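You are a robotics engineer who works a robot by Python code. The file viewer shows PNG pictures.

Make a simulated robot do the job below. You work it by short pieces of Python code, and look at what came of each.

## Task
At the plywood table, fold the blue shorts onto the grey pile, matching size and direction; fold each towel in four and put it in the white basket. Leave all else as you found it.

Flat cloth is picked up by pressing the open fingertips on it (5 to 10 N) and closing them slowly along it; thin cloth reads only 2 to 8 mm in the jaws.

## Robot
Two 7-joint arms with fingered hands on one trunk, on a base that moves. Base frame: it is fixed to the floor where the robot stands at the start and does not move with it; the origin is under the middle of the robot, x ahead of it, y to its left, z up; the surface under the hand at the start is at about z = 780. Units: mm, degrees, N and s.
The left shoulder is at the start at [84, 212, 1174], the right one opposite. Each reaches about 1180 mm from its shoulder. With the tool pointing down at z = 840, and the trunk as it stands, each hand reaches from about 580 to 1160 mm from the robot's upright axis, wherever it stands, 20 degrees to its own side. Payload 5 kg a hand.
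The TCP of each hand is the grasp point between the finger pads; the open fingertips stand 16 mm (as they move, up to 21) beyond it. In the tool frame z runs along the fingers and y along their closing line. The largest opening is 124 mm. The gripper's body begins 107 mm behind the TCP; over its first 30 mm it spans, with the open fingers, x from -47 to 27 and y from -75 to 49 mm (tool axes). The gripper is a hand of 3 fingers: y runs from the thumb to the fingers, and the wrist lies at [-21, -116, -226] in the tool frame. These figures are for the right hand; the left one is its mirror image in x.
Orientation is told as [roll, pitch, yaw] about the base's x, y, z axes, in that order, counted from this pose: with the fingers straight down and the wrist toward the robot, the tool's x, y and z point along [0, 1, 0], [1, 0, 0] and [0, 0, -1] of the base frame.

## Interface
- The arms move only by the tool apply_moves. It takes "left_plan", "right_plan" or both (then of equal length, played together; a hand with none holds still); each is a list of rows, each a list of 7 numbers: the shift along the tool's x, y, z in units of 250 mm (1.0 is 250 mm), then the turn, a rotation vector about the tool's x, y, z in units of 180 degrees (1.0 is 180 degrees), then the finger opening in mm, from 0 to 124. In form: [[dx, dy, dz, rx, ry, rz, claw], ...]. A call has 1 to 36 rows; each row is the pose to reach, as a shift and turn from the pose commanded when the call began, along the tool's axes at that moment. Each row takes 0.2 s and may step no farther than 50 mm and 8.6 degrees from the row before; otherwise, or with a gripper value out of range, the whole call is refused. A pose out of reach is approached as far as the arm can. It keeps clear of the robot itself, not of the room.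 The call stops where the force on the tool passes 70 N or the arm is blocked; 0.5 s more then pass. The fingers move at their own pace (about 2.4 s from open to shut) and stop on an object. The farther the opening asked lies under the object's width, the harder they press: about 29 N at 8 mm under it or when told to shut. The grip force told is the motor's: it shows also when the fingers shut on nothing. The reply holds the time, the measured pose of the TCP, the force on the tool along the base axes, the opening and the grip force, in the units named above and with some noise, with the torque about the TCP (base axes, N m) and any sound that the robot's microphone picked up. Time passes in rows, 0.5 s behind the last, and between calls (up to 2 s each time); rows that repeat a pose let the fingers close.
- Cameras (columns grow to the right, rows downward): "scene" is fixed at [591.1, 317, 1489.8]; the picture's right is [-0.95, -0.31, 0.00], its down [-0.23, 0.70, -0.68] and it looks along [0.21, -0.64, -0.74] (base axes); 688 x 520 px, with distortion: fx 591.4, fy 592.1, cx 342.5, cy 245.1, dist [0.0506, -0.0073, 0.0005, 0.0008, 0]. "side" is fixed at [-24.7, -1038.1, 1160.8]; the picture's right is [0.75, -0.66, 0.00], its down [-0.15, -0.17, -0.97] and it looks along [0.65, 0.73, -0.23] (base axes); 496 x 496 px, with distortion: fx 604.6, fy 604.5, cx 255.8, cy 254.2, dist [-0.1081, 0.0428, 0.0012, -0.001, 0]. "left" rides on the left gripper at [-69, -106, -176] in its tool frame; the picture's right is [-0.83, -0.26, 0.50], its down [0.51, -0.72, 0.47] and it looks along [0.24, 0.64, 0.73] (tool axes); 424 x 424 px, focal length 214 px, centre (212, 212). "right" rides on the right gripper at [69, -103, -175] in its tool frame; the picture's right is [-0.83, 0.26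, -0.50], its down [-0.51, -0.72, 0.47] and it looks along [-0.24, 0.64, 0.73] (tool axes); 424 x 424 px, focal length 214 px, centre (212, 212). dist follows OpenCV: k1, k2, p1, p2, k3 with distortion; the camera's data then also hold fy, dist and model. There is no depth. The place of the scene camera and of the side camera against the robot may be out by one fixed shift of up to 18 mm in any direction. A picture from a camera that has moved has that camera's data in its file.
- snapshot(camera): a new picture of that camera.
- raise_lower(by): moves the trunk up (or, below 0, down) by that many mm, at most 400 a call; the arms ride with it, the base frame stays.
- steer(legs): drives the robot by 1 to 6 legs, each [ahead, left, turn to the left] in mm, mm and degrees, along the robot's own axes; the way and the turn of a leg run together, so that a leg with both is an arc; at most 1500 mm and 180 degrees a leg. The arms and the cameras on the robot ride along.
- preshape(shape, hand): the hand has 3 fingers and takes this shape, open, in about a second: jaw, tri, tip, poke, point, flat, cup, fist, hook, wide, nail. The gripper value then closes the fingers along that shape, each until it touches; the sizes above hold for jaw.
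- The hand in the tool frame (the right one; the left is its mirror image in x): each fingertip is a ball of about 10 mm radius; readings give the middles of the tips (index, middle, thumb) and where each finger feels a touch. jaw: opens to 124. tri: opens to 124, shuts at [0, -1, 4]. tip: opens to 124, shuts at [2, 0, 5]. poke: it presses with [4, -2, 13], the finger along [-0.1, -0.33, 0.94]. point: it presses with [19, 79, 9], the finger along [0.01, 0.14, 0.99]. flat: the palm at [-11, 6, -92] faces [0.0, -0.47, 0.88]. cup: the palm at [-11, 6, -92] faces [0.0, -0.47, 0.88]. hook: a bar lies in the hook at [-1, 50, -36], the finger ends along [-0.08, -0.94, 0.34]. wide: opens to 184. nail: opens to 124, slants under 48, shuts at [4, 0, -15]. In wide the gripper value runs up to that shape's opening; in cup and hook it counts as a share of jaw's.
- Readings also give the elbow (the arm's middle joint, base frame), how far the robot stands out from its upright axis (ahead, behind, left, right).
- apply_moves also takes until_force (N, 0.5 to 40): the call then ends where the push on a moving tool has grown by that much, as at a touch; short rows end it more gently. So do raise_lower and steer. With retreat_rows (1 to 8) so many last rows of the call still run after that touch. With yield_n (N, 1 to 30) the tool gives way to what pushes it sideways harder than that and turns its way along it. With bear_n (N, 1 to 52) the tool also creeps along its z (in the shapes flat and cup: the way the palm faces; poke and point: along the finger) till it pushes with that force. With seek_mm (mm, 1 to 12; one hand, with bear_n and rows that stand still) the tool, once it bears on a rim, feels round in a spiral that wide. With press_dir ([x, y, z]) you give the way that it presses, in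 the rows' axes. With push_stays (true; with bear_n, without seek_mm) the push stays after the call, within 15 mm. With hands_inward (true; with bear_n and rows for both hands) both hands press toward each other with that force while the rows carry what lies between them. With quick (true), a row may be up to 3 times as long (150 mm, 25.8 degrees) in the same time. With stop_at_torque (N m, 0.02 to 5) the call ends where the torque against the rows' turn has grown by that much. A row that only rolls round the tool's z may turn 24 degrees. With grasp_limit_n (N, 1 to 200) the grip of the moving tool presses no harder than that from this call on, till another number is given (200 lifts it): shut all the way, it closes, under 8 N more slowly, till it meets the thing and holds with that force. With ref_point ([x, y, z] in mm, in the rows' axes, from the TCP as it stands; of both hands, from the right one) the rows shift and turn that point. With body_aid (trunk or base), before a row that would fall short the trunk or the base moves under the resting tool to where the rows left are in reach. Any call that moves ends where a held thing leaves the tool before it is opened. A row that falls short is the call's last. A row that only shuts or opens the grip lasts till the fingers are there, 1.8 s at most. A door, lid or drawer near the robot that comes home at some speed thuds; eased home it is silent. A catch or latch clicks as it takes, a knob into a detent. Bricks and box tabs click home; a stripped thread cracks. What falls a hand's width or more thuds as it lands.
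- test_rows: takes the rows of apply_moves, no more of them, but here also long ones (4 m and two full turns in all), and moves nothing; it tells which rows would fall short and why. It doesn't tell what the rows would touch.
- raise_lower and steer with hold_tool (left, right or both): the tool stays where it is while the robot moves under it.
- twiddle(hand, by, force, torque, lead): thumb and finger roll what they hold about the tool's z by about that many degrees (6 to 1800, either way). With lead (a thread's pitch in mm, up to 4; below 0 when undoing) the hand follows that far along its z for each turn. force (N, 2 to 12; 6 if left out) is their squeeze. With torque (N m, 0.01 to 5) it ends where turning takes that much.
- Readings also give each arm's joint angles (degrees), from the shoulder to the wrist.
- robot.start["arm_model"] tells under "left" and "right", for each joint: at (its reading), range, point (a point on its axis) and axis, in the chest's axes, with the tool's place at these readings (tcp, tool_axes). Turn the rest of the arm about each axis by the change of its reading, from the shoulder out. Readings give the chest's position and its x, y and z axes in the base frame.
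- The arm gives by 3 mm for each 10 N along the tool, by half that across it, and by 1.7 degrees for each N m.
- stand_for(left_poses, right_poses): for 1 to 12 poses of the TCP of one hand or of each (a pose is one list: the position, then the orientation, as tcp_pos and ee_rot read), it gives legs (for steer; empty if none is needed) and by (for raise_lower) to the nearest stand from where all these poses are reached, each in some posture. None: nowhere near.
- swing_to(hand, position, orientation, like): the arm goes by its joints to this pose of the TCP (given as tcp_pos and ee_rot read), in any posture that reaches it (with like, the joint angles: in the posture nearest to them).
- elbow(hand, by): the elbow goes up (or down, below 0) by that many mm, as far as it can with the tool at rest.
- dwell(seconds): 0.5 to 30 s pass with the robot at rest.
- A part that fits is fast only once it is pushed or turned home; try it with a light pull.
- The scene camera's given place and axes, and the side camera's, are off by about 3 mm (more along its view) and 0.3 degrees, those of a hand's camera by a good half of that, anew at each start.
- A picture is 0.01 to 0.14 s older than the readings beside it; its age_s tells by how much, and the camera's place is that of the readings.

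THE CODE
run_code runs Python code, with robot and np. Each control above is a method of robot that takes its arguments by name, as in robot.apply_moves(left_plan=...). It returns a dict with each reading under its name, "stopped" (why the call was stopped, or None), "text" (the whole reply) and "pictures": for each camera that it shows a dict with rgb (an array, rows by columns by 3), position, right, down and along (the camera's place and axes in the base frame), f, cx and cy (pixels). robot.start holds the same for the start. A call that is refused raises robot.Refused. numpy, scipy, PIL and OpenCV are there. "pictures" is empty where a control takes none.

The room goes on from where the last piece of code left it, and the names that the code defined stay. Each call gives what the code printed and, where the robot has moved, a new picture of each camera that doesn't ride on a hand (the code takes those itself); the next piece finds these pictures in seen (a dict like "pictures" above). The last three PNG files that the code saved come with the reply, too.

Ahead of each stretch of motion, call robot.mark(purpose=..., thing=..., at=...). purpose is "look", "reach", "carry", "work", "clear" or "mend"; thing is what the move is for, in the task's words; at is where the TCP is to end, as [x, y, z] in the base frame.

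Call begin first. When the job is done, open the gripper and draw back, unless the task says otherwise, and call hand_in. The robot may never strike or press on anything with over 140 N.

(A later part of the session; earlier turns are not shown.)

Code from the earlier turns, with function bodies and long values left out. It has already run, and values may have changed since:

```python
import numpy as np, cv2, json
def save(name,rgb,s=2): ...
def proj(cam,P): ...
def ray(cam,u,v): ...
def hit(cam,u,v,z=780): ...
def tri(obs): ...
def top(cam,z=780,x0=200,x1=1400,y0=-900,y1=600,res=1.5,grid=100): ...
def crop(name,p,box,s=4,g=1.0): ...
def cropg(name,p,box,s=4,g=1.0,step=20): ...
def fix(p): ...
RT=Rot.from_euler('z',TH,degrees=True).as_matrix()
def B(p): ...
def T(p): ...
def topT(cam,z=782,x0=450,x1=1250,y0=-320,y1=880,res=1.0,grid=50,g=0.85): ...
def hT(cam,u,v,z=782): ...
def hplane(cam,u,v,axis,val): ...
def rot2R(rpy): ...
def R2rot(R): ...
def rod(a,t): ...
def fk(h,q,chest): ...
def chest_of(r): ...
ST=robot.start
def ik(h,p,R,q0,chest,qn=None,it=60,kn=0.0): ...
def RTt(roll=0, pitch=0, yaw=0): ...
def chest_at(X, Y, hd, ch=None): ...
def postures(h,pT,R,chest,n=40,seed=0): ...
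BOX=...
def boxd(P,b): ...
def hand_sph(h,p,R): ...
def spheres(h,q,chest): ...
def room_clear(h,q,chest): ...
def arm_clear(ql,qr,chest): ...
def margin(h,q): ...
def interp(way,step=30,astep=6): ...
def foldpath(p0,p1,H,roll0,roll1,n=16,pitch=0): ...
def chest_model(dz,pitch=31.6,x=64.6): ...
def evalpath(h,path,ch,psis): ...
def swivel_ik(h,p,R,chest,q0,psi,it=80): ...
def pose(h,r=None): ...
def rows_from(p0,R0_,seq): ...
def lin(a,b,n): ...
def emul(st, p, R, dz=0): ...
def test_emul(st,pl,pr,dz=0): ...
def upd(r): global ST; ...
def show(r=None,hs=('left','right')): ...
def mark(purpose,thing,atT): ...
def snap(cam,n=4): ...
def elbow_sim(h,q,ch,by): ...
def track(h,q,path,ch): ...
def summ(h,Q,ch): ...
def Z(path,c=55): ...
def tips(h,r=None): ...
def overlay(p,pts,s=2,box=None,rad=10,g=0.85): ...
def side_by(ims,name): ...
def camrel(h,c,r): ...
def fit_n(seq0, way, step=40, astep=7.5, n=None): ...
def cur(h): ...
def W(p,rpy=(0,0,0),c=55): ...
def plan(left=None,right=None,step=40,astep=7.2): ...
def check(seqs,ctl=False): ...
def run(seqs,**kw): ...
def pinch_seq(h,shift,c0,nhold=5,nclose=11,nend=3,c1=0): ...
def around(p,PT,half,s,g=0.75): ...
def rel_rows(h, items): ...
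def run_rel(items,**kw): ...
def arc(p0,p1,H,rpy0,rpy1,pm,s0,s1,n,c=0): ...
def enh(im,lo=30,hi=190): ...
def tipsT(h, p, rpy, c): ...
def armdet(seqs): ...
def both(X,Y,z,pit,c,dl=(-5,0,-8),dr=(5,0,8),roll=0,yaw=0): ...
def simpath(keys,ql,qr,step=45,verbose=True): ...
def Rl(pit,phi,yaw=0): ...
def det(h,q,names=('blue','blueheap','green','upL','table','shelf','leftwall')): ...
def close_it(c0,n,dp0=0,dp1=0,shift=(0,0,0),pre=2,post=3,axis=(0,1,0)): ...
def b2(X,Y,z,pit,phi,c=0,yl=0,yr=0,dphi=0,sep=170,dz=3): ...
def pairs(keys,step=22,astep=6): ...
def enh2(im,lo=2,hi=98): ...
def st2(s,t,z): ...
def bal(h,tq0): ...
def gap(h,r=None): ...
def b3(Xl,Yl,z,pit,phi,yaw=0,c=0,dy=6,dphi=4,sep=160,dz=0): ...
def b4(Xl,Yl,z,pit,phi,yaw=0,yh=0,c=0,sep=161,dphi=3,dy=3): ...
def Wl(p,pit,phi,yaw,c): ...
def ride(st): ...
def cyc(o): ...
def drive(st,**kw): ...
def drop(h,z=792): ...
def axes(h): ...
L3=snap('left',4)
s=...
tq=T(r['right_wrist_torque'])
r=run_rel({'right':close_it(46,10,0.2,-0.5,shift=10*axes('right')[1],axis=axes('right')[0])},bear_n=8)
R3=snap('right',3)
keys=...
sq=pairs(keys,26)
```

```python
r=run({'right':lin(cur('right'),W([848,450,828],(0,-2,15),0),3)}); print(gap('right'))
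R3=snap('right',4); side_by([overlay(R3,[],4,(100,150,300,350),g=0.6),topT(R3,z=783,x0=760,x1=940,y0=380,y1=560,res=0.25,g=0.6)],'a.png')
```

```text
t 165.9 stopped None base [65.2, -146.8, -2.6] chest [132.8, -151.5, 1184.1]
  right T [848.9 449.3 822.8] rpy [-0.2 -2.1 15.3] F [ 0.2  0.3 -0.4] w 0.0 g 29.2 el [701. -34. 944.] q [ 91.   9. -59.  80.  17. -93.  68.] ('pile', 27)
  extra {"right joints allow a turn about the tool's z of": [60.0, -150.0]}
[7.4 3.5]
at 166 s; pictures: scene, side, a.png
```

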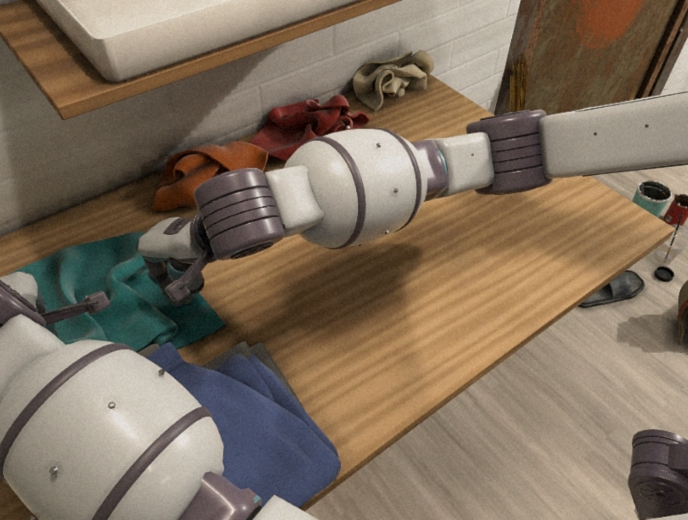

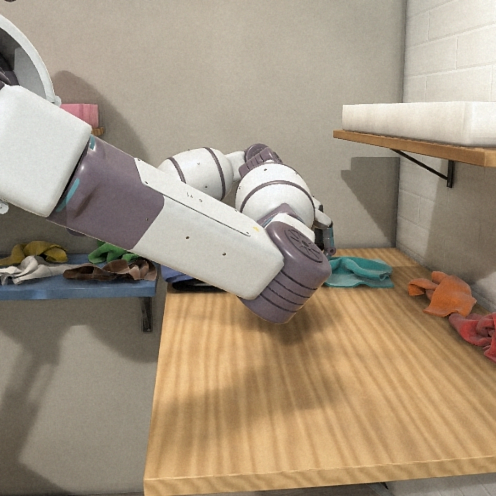

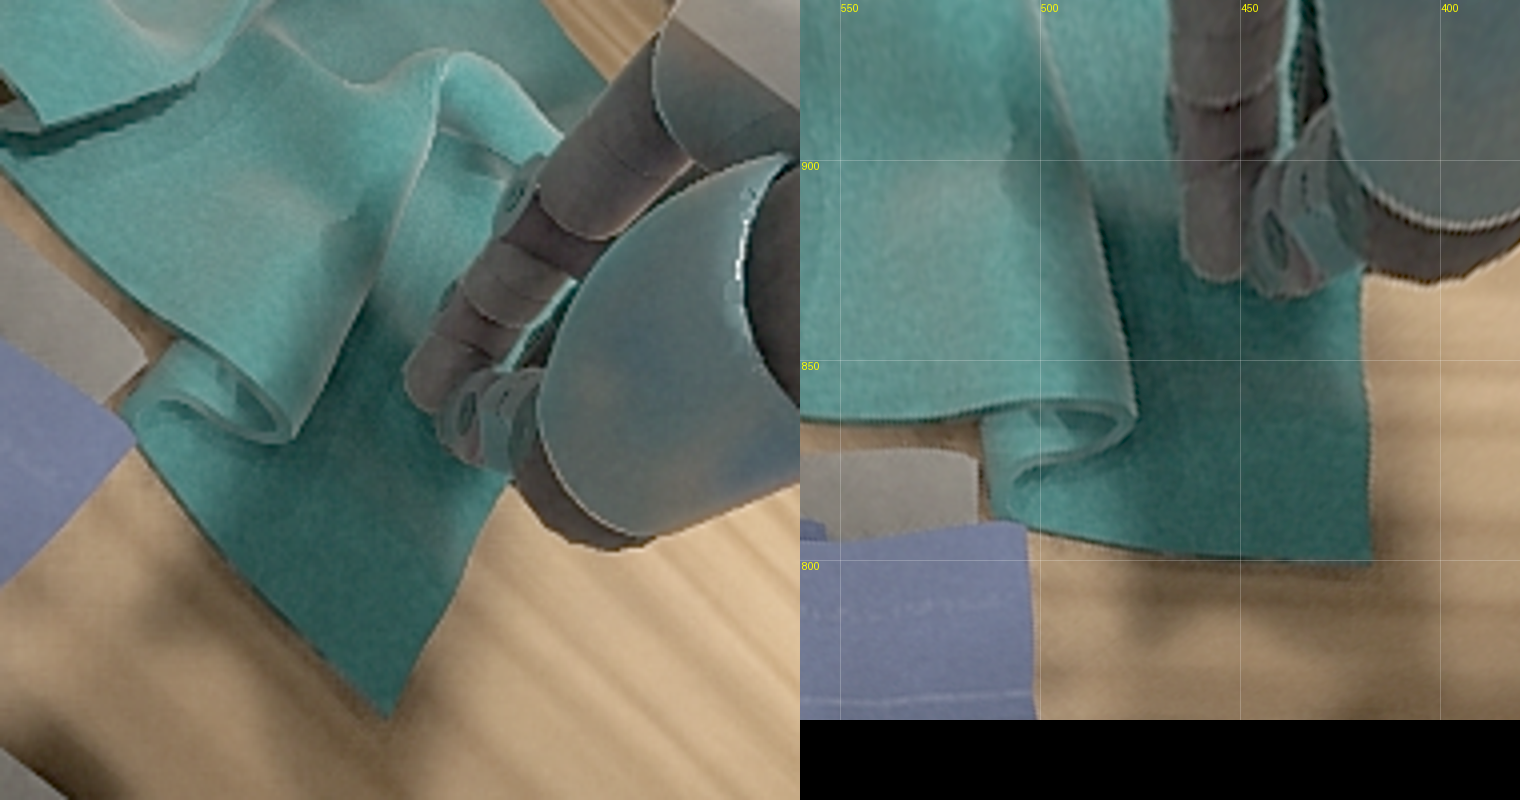

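```python
s=fit_n(cur('right'),[W([849,445,824],(0,-1,15),35),W([850,441,815],(0,-0.3,15),60),W([850,441,805],(0,-0.3,15),60),W([850,441,804],(0,-0.3,15),60)],step=10)
s+=[s[-1]]*2
r=run({'right':s}); tq=T(r['right_wrist_torque']); print(r['right_fingertips'])
r=run_rel({'right':[([0,0,0],[0,0,0],60)]*6},bear_n=12); bal('right',tq); print(T(tips('right')))
```

```text
t 168.1 stopped None base [65.2, -146.8, -2.6] chest [132.5, -151.6, 1184.5]
  right T [850.2 440.8 804.1] rpy [ 0.1 -0.3 14.8] F [-0.1  0.4  0.5] w 57.4 g 0.0 el [700. -42. 937.] q [ 90.  10. -59.  80.  18. -92.  68.] ('pile', 8)
  extra {'left_mean force': [-0.36, -0.89, -0.65], 'right_mean force': [0.09, 0.37, 0.09], "right joints allow a turn about the tool's z of": [50.0, -140.0]}
[[8.9, 38.9, 4.1], [-15.1, 39.1, 5.3], [-0.2, -40.2, 3.6]]
t 169.8 stopped None base [65.2, -146.9, -2.6] chest [131.2, -151.8, 1184.5]
  right T [850.  440.9 798.5] rpy [ 0.1 -0.4 14.9] F [ 0.3 -1.1 12.8] w 59.2 g 0.0 el [699. -42. 934.] q [ 89.  10. -59.  79.  18. -91.  68.] ('pile', 3)
  extra {'left_mean force': [-0.3, -0.85, -0.64], 'right_mean force': [-0.27, -0.48, 9.09], "right joints allow a turn about the tool's z of": [50.0, -140.0]}
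   tq [-13.6   0.2   1. ] tips [[8.3, 38.7, 5.2], [-15.6, 41.0, 5.2], [0.1, -39.7, 3.7]]
right centre of pressure along closing line, mm (neg=thumb): 0.6 F 12.8
[[885.3 458.9 793.6]
 [893.7 436.4 793.6]
 [811.7 430.8 794.5]]
at 170 s; pictures: scene, side
```

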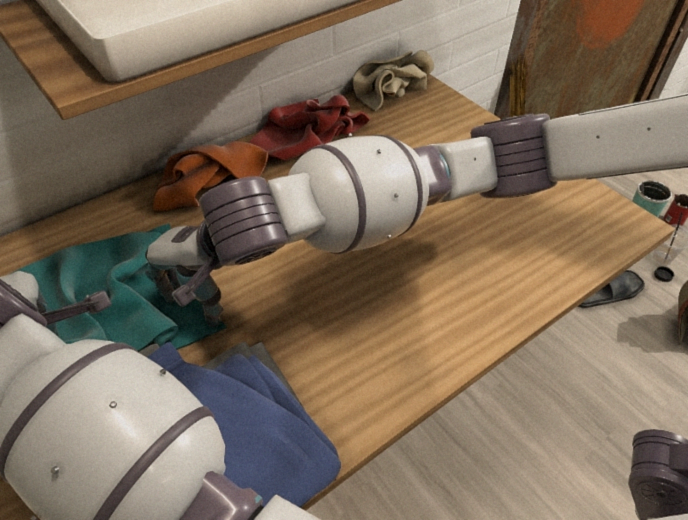

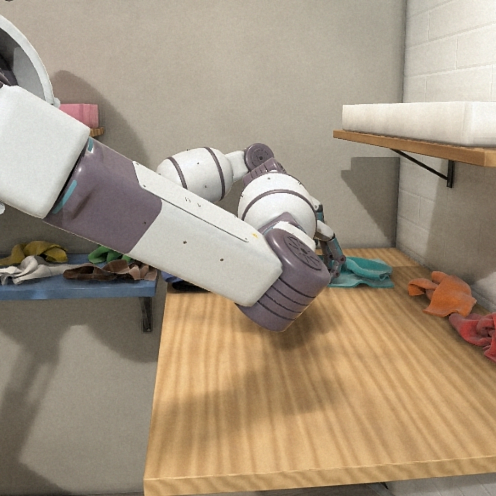

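```python
ps=snap('scene'); pl=snap('left'); pr=snap('right'); pd=snap('side')
side_by([cropg(None,pl,(0,0,424,424),2,0.8,0),cropg(None,pr,(0,0,424,424),2,0.8,0)],'a.png')
cropg('b.png',ps,(0,0,688,520),2,0.8,0)
topT(ps).save('c.png')
print(ST['text'])
```

```text
t: 169.8
left_tcp_pos: [1076.4, 16.4, 826.2]
left_ee_rot: [0.1, -3.4, -37.9]
left_contact_force: [-0.3, -0.7, -0.6]
left_mean force: [-0.3, -0.85, -0.64]
left_wrist_torque: [0.05, -0.09, 0.06]
left_grip_width: 3.3
left_grasp_force: 29.3
left_shape: jaw
left_fingertips: [[-8.8, 12.6, 5.5], [14.6, 7.1, 2.9], [-1.6, -6.5, 0.3]]
left_joint angles: [90.5, 24.1, -36.3, 57.7, 58.7, -65.3, -22.5]
left_elbow: [564.1, 216.0, 969.0]
right_tcp_pos: [949.2, -126.4, 798.5]
right_ee_rot: [0.1, -0.4, -20.1]
right_contact_force: [-0.4, -1.1, 12.8]
right_mean force: [-0.27, -0.48, 9.09]
right_wrist_torque: [-0.11, 0.08, 0.01]
right_grip_width: 59.2
right_grasp_force: 0.0
right_shape: jaw
right_fingertips: [[8.3, 38.7, 5.2], [-15.6, 41.0, 5.2], [0.1, -39.7, 3.7]]
right_joint angles: [89.3, 9.8, -59.4, 79.1, 17.5, -91.3, 68.0]
right_elbow: [548.9, -435.1, 934.0]
right joints allow a turn about the tool's z of: [50.0, -140.0]
trunk travel left (down, up): [-368.0, 196.0]
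robot x, y, heading: [65.2, -146.9, -2.6]
stands out: [1070.0, 280.0, 480.0, 350.0]
chest position: [131.2, -151.8, 1184.5]
chest axes: [[0.8513, -0.0416, -0.5231], [0.0489, 0.9988, 0.0002], [0.5224, -0.0258, 0.8523]]
at 170 s; pictures: a.png, b.png, c.png
```

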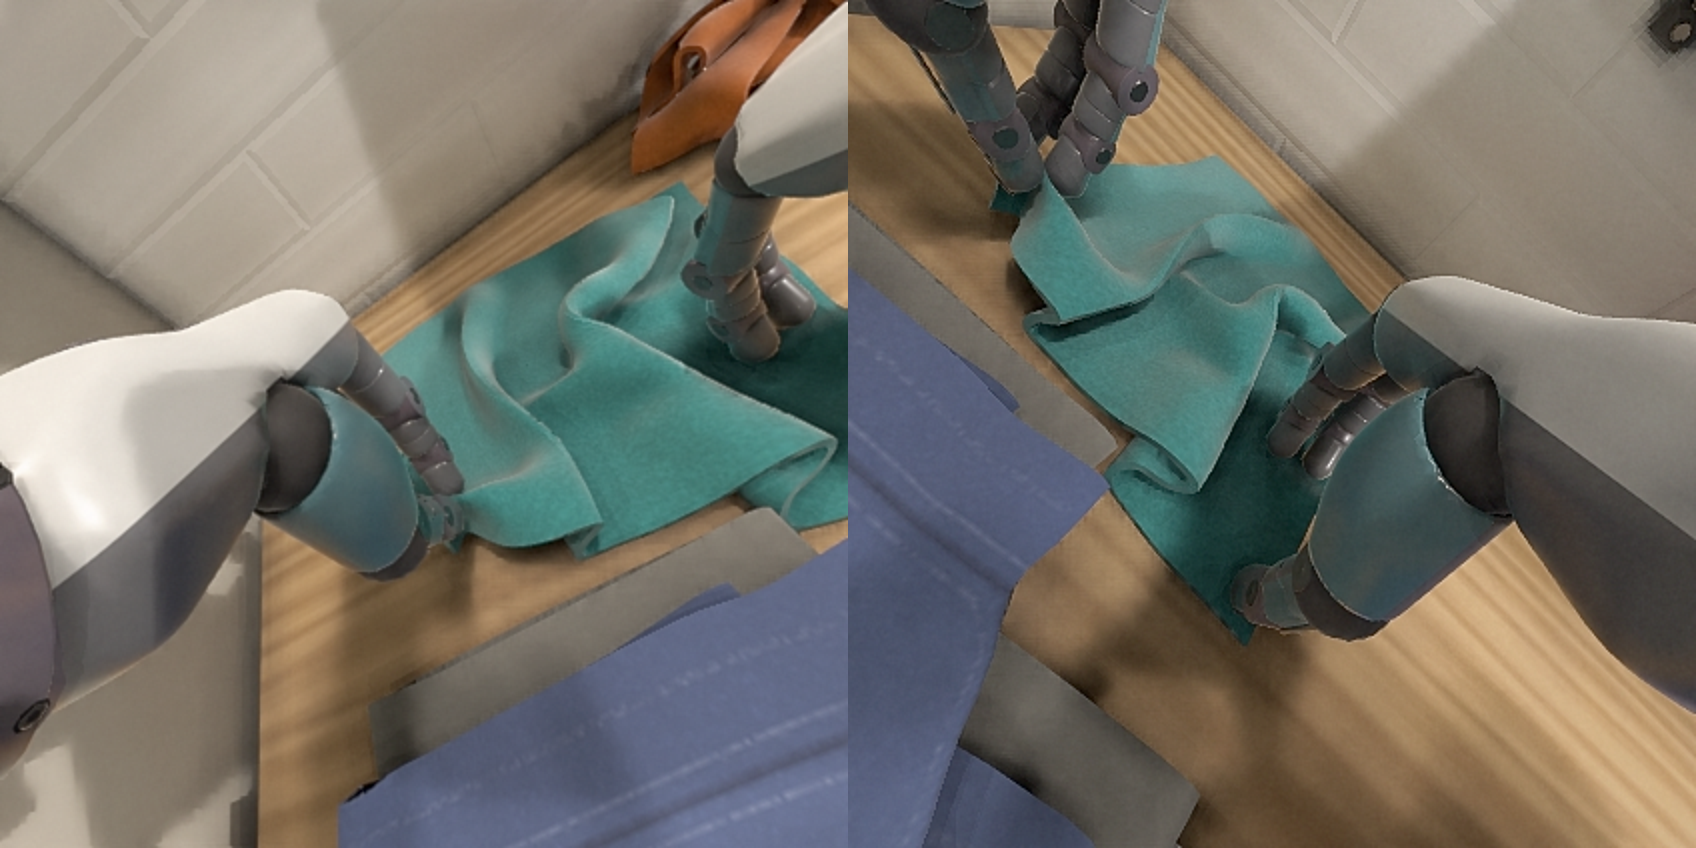

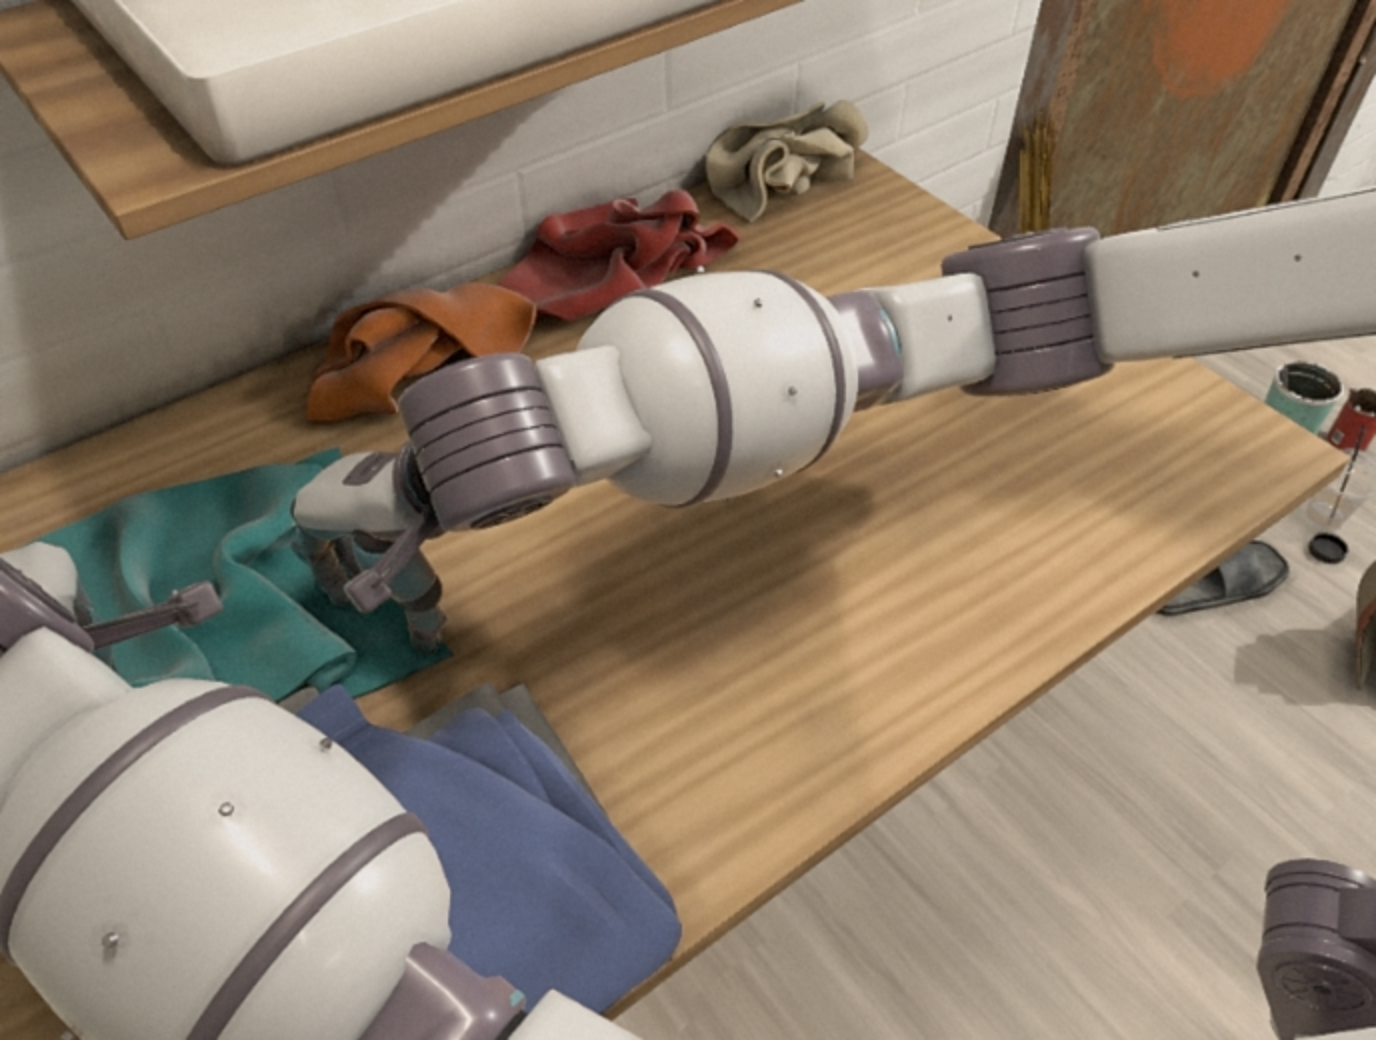

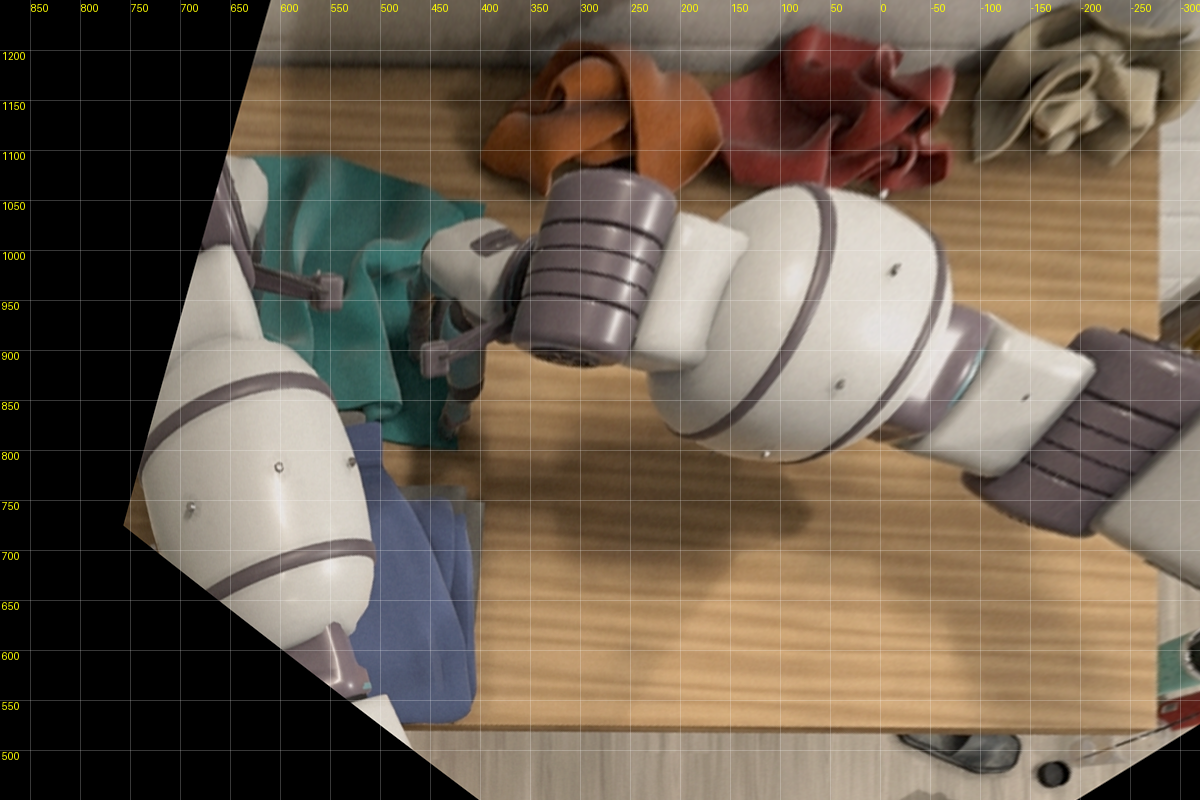

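```python
mark('work','teal towel corner',(850,441,798))
r=run_rel({'right':close_it(60,16,0,-0.5,axis=axes('right')[0],pre=1,post=3)},bear_n=11)
print(gap('right'),gap('left'))
pr=snap('right'); pl=snap('left'); ps=snap('scene')
side_by([around(pr,T(pose('right')[0]),90,4),around(ps,T(pose('right')[0]),60,6)],'a.png')
```

```text
t 175.2 stopped None base [65.2, -146.9, -2.6] chest [131.5, -151.8, 1184.5]
  right T [850.7 440.8 797.4] rpy [ 0.3 -1.  14.7] F [ 1.9 -0.8 11.6] w 10.7 g 29.0 el [698. -43. 932.] q [ 89.  10. -59.  80.  17. -91.  68.] ('pile', 1)
  extra {'left_mean force': [-0.39, -0.78, -0.77], 'right_mean force': [1.24, -0.55, 11.53], "right joints allow a turn about the tool's z of": [50.0, -140.0]}
   tq [-3.7 -8.7 -7. ] tips [[8.9, 13.1, 4.1], [-15.5, 15.5, 2.7], [1.7, -9.0, 2.2]]
[22.1 24.5] [19.1 13.6]
at 175 s; pictures: scene, side, a.png
```

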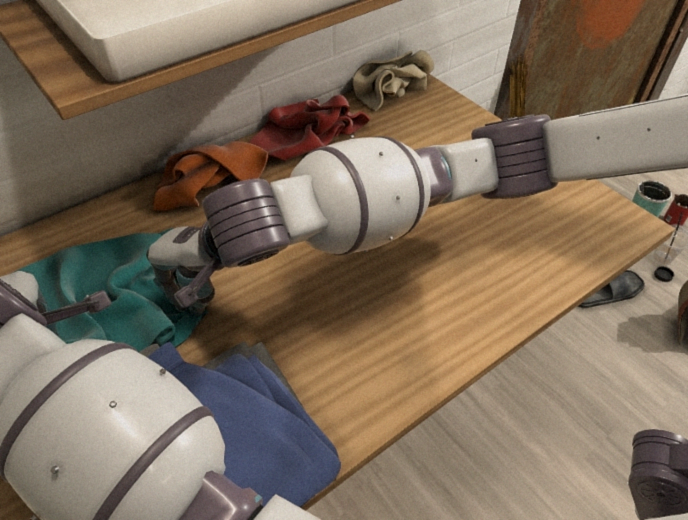

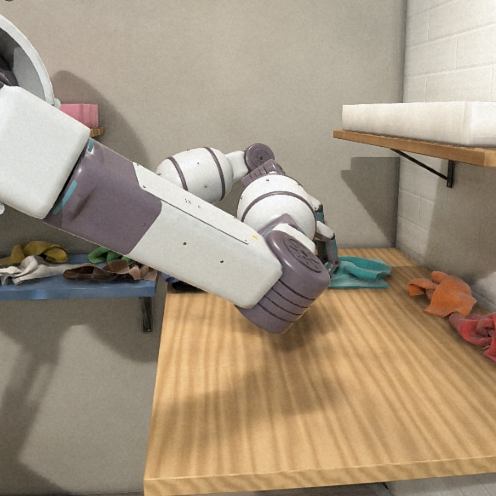

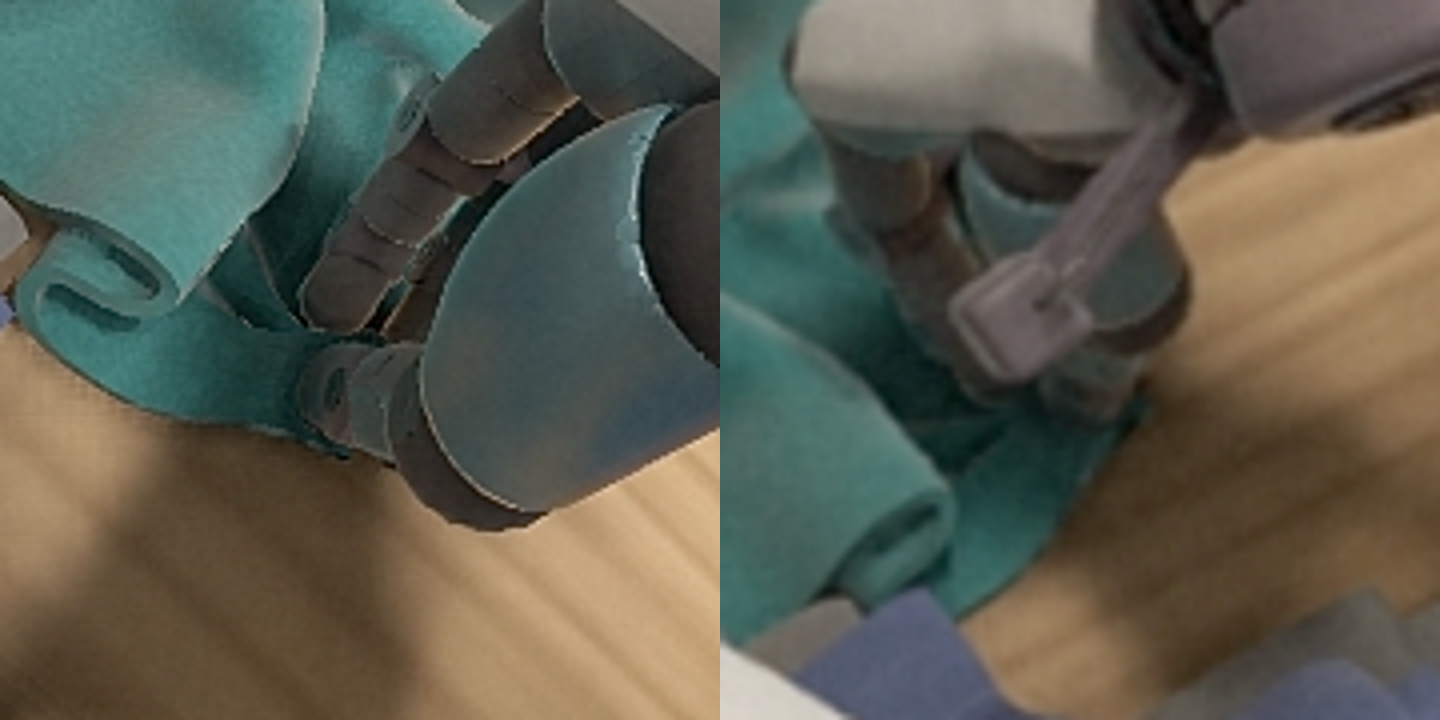

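```python
keys=[(W((868,620,900),(3,-8,0),0),W((845,410,880),(0,-8,12),0)),
      (W((855,540,990),(15,-22,12),0),W((835,270,985),(0,-20,8),0)),
      (W((845,420,1040),(15,-24,12),0),W((835,120,1040),(0,-24,5),0))]
sq=pairs(keys,step=24); print(len(sq['left'])); check(sq); armdet(sq)
print(BOX)
```

```text
19
left 19 err 0 margin 32 ('shelf', 16) at 18 end q [ 87.  23. -41. 108.  17. -83.  25.] el [330. 486. 939.]
right 19 err 13 margin 1 ('pile', 21) at 0 end q [ 102.   47.  -64.  132.   22. -114.   83.] el [ 780. -319. 1069.]
arms 35
[(35, 15, 15), (36, 15, 15), (38, 15, 15), (39, 15, 15), (37, 15, 15), (36, 15, 15), (36, 15, 15), (36, 15, 15), (36, 15, 15), (38, 15, 15), (40, 15, 15), (43, 15, 15), (45, 15, 15), (47, 15, 15), (49, 15, 15), (51, 15, 15), (53, 15, 15), (55, 15, 15), (57, 15, 15)]
{'shelf': ([908, -150, 1114], [1180, 506, 1133]), 'basket': ([915, -145, 1131], [1175, 460, 1192]), 'table': ([520, -282, 740], [1180, 805, 780]), 'backwall': ([1180, -2000, 0], [1500, 2000, 2500]), 'leftwall': ([-2000, 800, 0], [2000, 1200, 2500]), 'upL': ([-700, 520, 1114], [362, 800, 1192]), 'blue': ([-700, 465, 740], [497, 800, 785]), 'blueheap': ([-700, 500, 740], [490, 800, 835]), 'green': ([280, 670, 740], [495, 800, 852]), 'pile': ([512, 400, 780], [812, 712, 840])}
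at 175 s; pictures: none, as the robot has not moved
```

```python
for (zr,xr,pr_,yw,rl) in [(1015,848,-24,5,0),(1015,848,-28,15,0),(1015,848,-28,15,-12),(1015,848,-28,15,12),(1015,848,-30,25,0)]:
    keys=[(W((868,620,900),(3,-8,0),0),W((848,410,880),(0,-8,14),0)),
      (W((855,540,980),(15,-22,12),0),W((848,275,975),(rl/2,-20,(yw+14)/2),0)),
      (W((848,430,1015),(15,-26,12),0),W((xr,135,zr),(rl,pr_,yw),0))]
    sq=pairs(keys,step=24); print(zr,xr,pr_,yw,rl); check(sq)
```

```text
1015 848 -24 5 0
left 18 err 0 margin 36 ('blueheap', 19) at 17 end q [ 83.  24. -40. 108.  14. -78.  25.] el [313. 484. 921.]
right 18 err 5 margin 1 ('pile', 21) at 0 end q [  89.   42.  -53.  130.   12. -114.   74.] el [ 760. -293.  992.]
arms 34
1015 848 -28 15 0
left 18 err 0 margin 36 ('blueheap', 19) at 17 end q [ 83.  24. -40. 108.  14. -78.  25.] el [313. 484. 921.]
right 18 err 0 margin 10 ('pile', 21) at 0 end q [  86.   47.  -52.  133.   11. -103.   70.] el [ 749. -337.  990.]
arms 36
1015 848 -28 15 -12
left 18 err 0 margin 36 ('blueheap', 19) at 17 end q [ 83.  24. -40. 108.  14. -78.  25.] el [313. 484. 921.]
right 18 err 1 margin 1 ('pile', 21) at 0 end q [  93.   42.  -60.  130.    7. -114.   65.] el [ 766. -291. 1008.]
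arms 32
1015 848 -28 15 12
left 18 err 0 margin 36 ('blueheap', 19) at 17 end q [ 83.  24. -40. 108.  14. -78.  25.] el [313. 484. 921.]
right 18 err 0 margin 9 ('pile', 21) at 0 end q [ 79.  51. -45. 135.  15. -89.  75.] el [ 727. -387.  979.]
arms 36
1015 848 -30 25 0
left 18 err 0 margin 36 ('blueheap', 19) at 17 end q [ 83.  24. -40. 108.  14. -78.  25.] el [313. 484. 921.]
right 18 err 0 margin 9 ('pile', 21) at 0 end q [ 84.  52. -50. 135.  14. -90.  67.] el [ 737. -383.  998.]
arms 36
at 175 s; pictures: none, as the robot has not moved
```

```python
keys=[(W((868,620,900),(3,-8,0),0),W((848,410,880),(0,-8,14),0)),
      (W((855,540,980),(15,-22,12),0),W((848,275,975),(0,-20,15),0)),
      (W((848,430,1015),(15,-26,12),0),W((848,135,1015),(0,-28,15),0))]
sq=pairs(keys,step=24)
mark('carry','teal towel',(848,135,1015))
r=run(sq); print(gap('left'),gap('right'))
pr=snap('right'); pl=snap('left'); ps=snap('scene')
side_by([cropg(None,pl,(0,0,424,424),2,0.8,0),cropg(None,pr,(0,0,424,424),2,0.8,0)],'a.png')
```

```text
t 179.3 stopped None base [65.1, -146.9, -2.6] chest [132.2, -152.1, 1184.3]
  left T [ 848.3  429.9 1014.4] rpy [ 15.1 -26.1  11.9] F [ 0.7  0.  -0.9] w 3.3 g 29.0 el [314. 482. 917.] q [ 83.  24. -40. 108.  14. -78.  25.] ('blueheap', 17)
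  right T [ 848.9  135.4 1008.9] rpy [ -0.1 -27.7  15.1] F [ 0.5  0.7 -0.5] w 8.1 g 28.6 el [ 748. -337.  986.] q [  86.   46.  -52.  133.   11. -102.   70.] ('shelf', 35)
  extra {"left joints allow a turn about the tool's z of": [220.0, -110.0], "right joints allow a turn about the tool's z of": [20.0, -270.0]}
[17.8 12.3] [22.3 21.7]
at 180 s; pictures: scene, side, a.png
```

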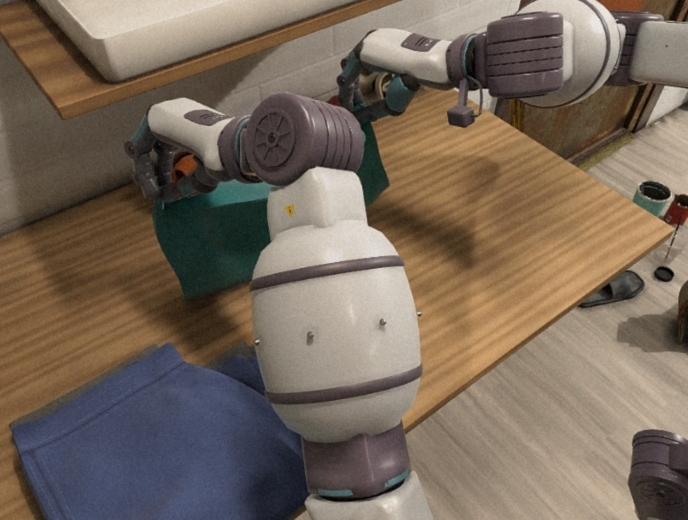

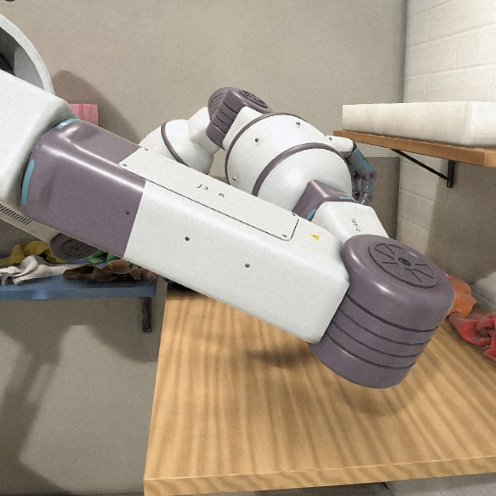

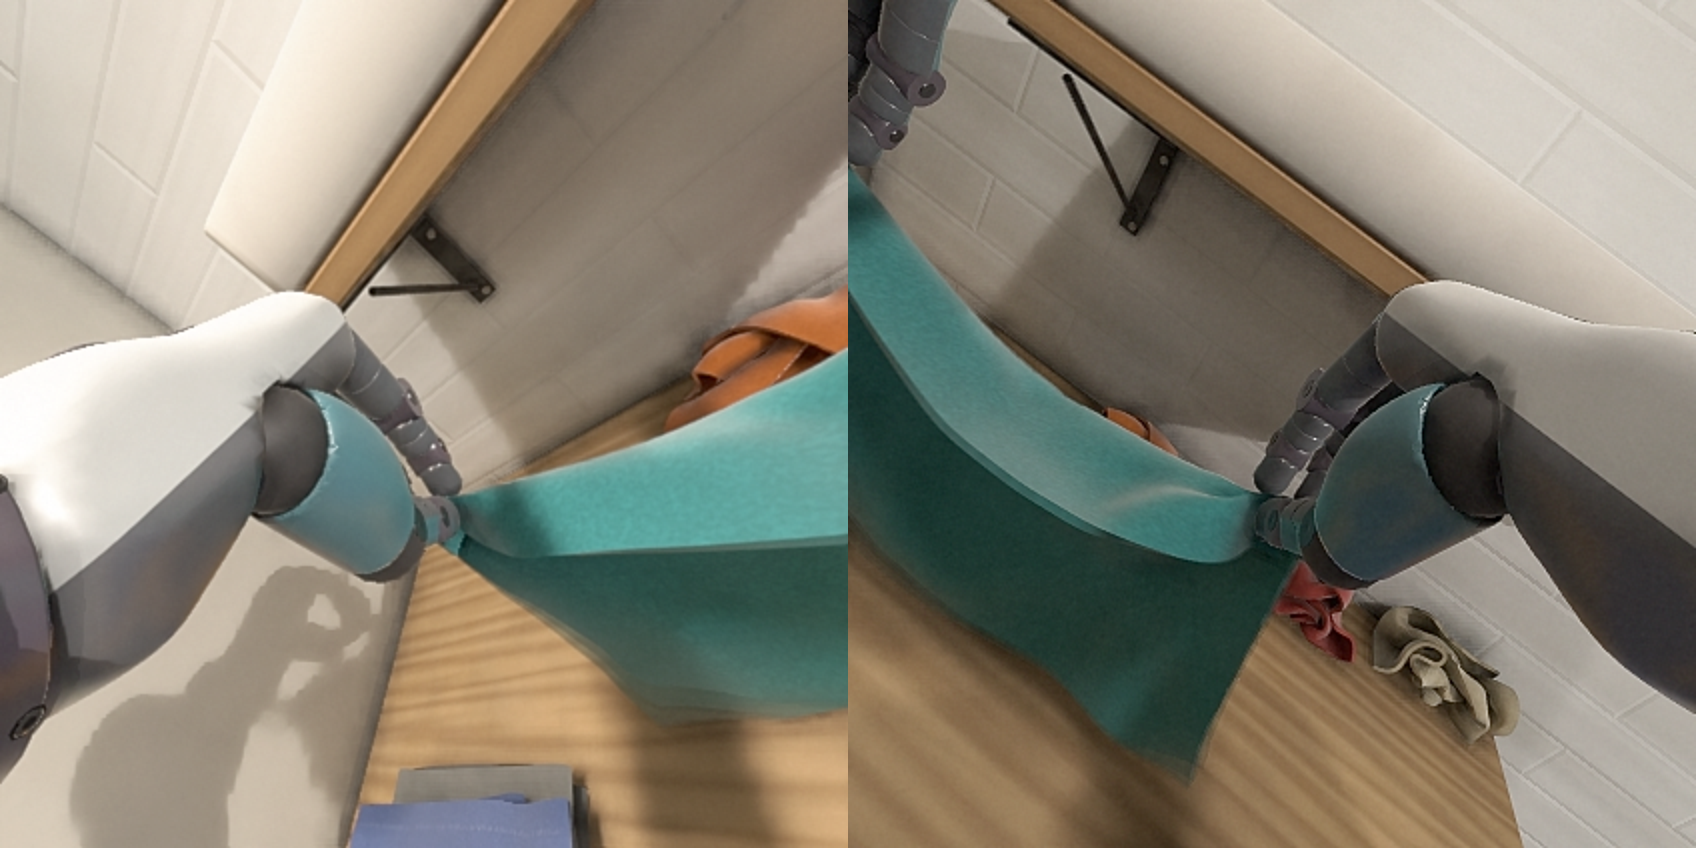

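```python
pr=snap('right',1); pl=snap('left',1); ps=snap('scene',1)
side_by([cropg(None,pl,(0,0,424,424),2,0.7,20),cropg(None,pr,(0,0,424,424),2,0.7,20)],'a.png')
cropg('b.png',ps,(100,50,460,350),4,0.7,20)
```

```text
at 182 s; pictures: a.png, b.png
```

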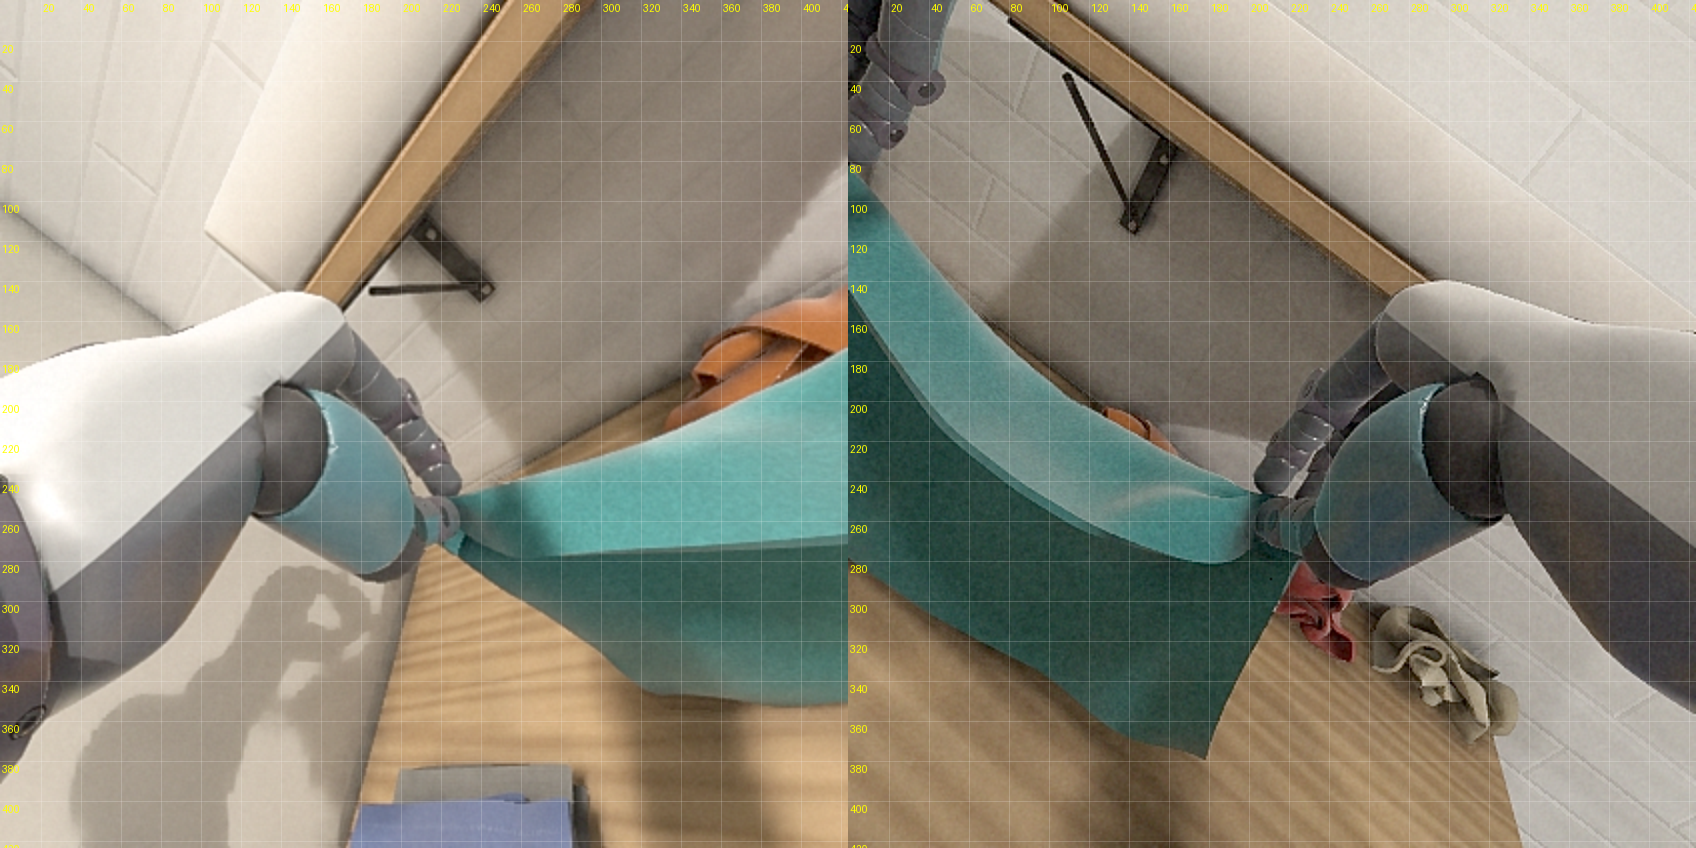

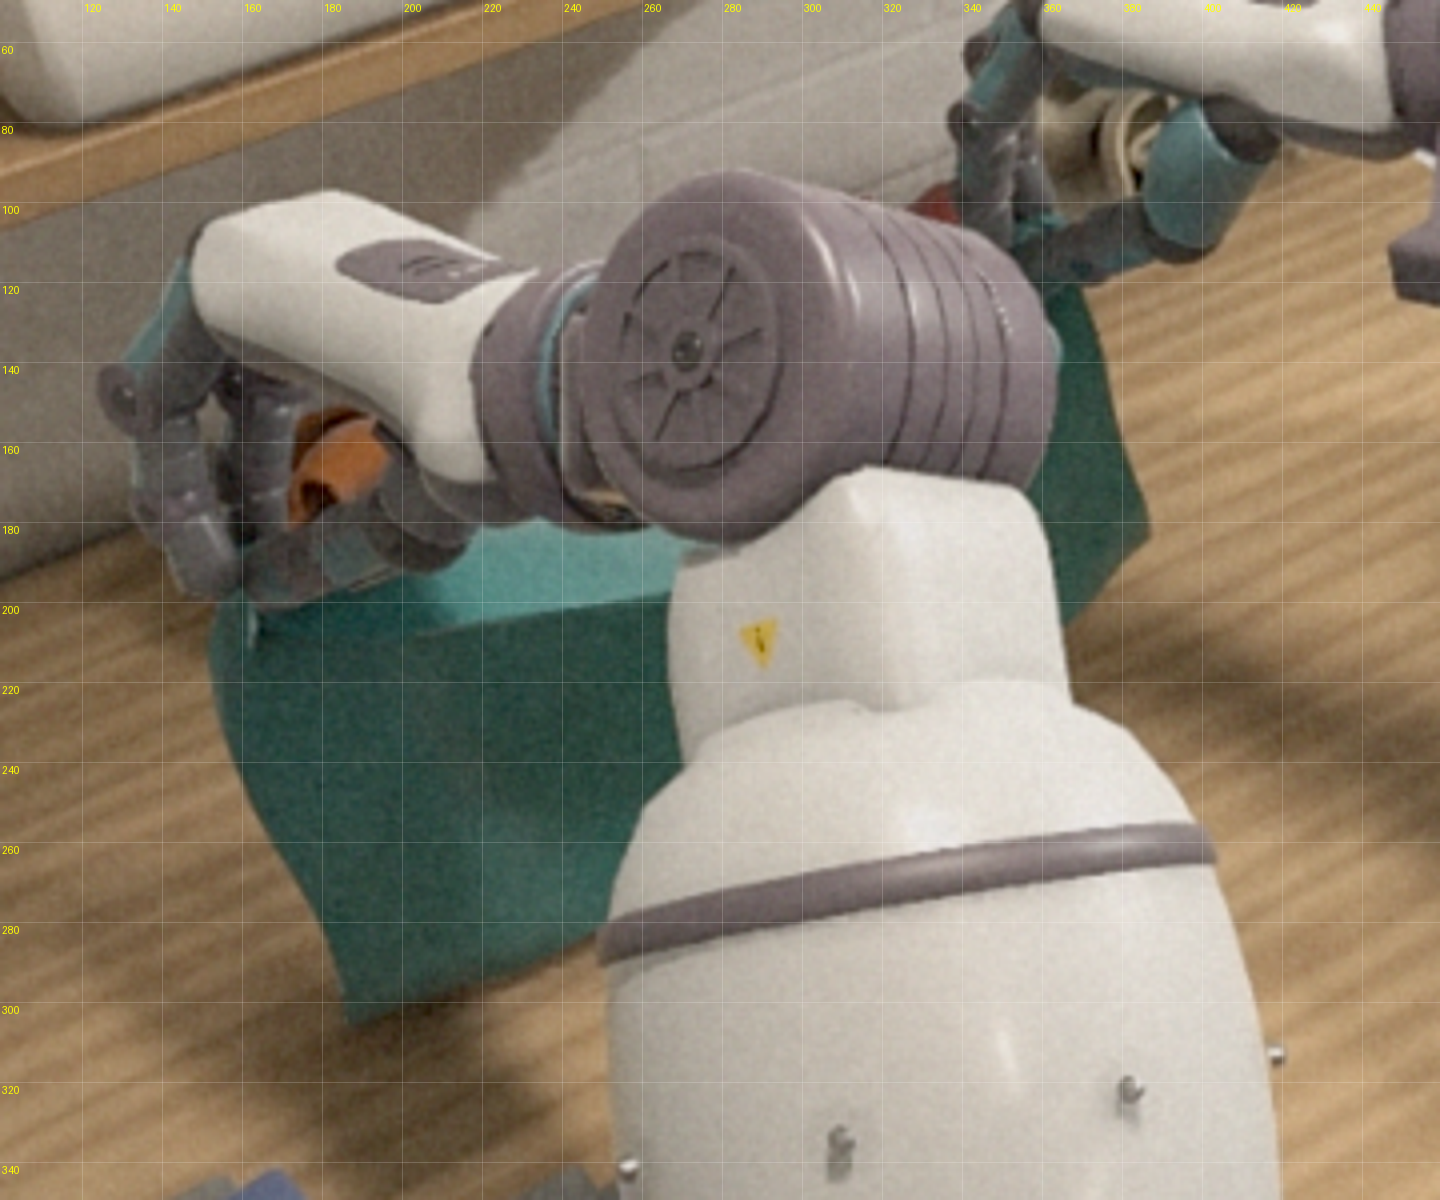

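```python
P1,e=tri([(ps,186,306),(pl,322,346)]); print('bottom left',T(P1).round(),e)
P2,e=tri([(ps,387,184),(pr,179,379)]); print('bottom right',T(P2).round(),e)
print(np.linalg.norm(P1-P2))
print(tips('left'),tips('right'))
print('left corner', hplane(ps,162,211,1,440).round(), T(tri([(ps,162,211),(pl,229,277)])[0]).round())
```

```text
bottom left [851. 455. 800.] [array([1.9, 1.6]), array([-2.1, -2.7])]
bottom right [854.  72. 832.] [array([0.8, 0.8]), array([ 0.5, -1.9])]
383.97519396114615
[[ 952.2 -146.6 1013.1]
 [ 952.9 -122.  1019.1]
 [ 937.9 -133.  1010.4]] [[ 791.2 -372.5 1011.3]
 [ 781.8 -395.5 1012. ]
 [ 768.1 -373.3 1004.1]]
left corner [886. 440. 961.] [851. 448. 984.]
at 182 s; pictures: none, as the robot has not moved
```

```python
S1=(10,-150,25)
out,ch=ride(S1)
for h in out: print(h,T(out[h][0]).round(),R2rot(RT.T@out[h][1]).round())
ql,qr=ST['left_joint angles'],ST['right_joint angles']
for h,q in (('left',ql),('right',qr)): print(room_clear(h,np.array(q),ch))
X0=745
def K(xl,zl,xr,zr,pl_,pr__,yl=250,yr=-70,rl=8,ywl=5,ywr=10): return (W((xl,yl,zl),(rl,pl_,ywl),0),W((xr,yr,zr),(0,pr__,ywr),0))
keys=[(out['left'],out['right']),K(X0,1005,X0,980,-26,-26),K(X0+70,935,X0+70,910,-15,-15),K(X0+135,880,X0+135,860,-15,-15),K(X0+100,860,X0+110,845,-30,-30),K(X0+40,812,X0+55,812,-40,-40)]
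simpath(keys,ql,qr,step=25);
```

```text
left [ 781.  267. 1014.] [ 15. -26.   4.]
right [ 743.  -25. 1009.] [ -0. -28.   8.]
('blueheap', 71)
('shelf', 129)
 L 0 margin 30 ('blueheap', 55) at 2 end q [ 60.  24. -38. 103.  -8. -43.  37.] el [140. 330. 793.]
 R 0 margin 9 ('table', 56) at 13 end q [ 62.  53. -56. 122. -22. -74.  84.] el [ 488. -566.  916.]
 arms 80 keys [0, 2, 5, 8, 10, 13]
    [ 781.  267. 1014.] [258. 388. 918.] ('blueheap', 72) [ 582. -481.  986.] ('shelf', 128) [  86.   46.  -52.  133.   11. -102.   70.]
    [ 745.  250. 1005.] [228. 394. 898.] ('blueheap', 55) [ 551. -547.  994.] ('shelf', 136) [ 80.  55. -49. 135.  14. -94.  71.]
    [815. 250. 935.] [281. 362. 913.] ('shelf', 88) [ 553. -538.  986.] ('shelf', 106) [ 80.  53. -49. 121.  23. -86.  66.]
    [880. 250. 880.] [310. 330. 912.] ('shelf', 101) [ 553. -526.  972.] ('shelf', 118) [ 79.  51. -51. 110.  21. -77.  63.]
    [845. 250. 860.] [233. 342. 851.] ('blue', 72) [ 523. -551.  948.] ('table', 110) [ 71.  53. -53. 117.  -1. -72.  74.]
    [785. 250. 812.] [140. 330. 793.] ('table', 56) [ 488. -566.  916.] ('table', 56) [ 62.  53. -56. 122. -22. -74.  84.]
at 182 s; pictures: none, as the robot has not moved
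```

```python
mark('carry','teal towel',(743,-25,1009))
drive(S1); print(gap('left'),gap('right'))
pr2=snap('right',1); pl2=snap('left',1); ps2=snap('scene',1); pd2=snap('side',1)
side_by([cropg(None,pl2,(0,0,424,424),2,0.7,20),cropg(None,pr2,(0,0,424,424),2,0.7,20)],'a.png')
cropg('b.png',ps2,(250,50,650,400),3,0.7,20)
```

```text
t 184.5 stopped None base [-73.1, -128.8, -10.2] chest [-8.9, -141.3, 1184.4]
  left T [ 784.   268.1 1013.2] rpy [ 15.1 -26.    4.3] F [ 0.8  0.1 -0.9] w 3.3 g 28.7 el [261. 389. 918.] q [ 83.  24. -40. 108.  14. -78.  25.] ('blueheap', 70)
  right T [ 745.4  -23.9 1008.5] rpy [ -0.3 -27.6   7.5] F [ 0.   0.9 -0.6] w 7.4 g 29.1 el [ 583. -479.  986.] q [  86.   46.  -52.  133.   11. -103.   70.] ('shelf', 126)
stance T [  14.  -147.4    0. ] 24.8
[17.8 12.3] [22.3 22.2]
at 185 s; pictures: scene, side, a.png, b.png
```

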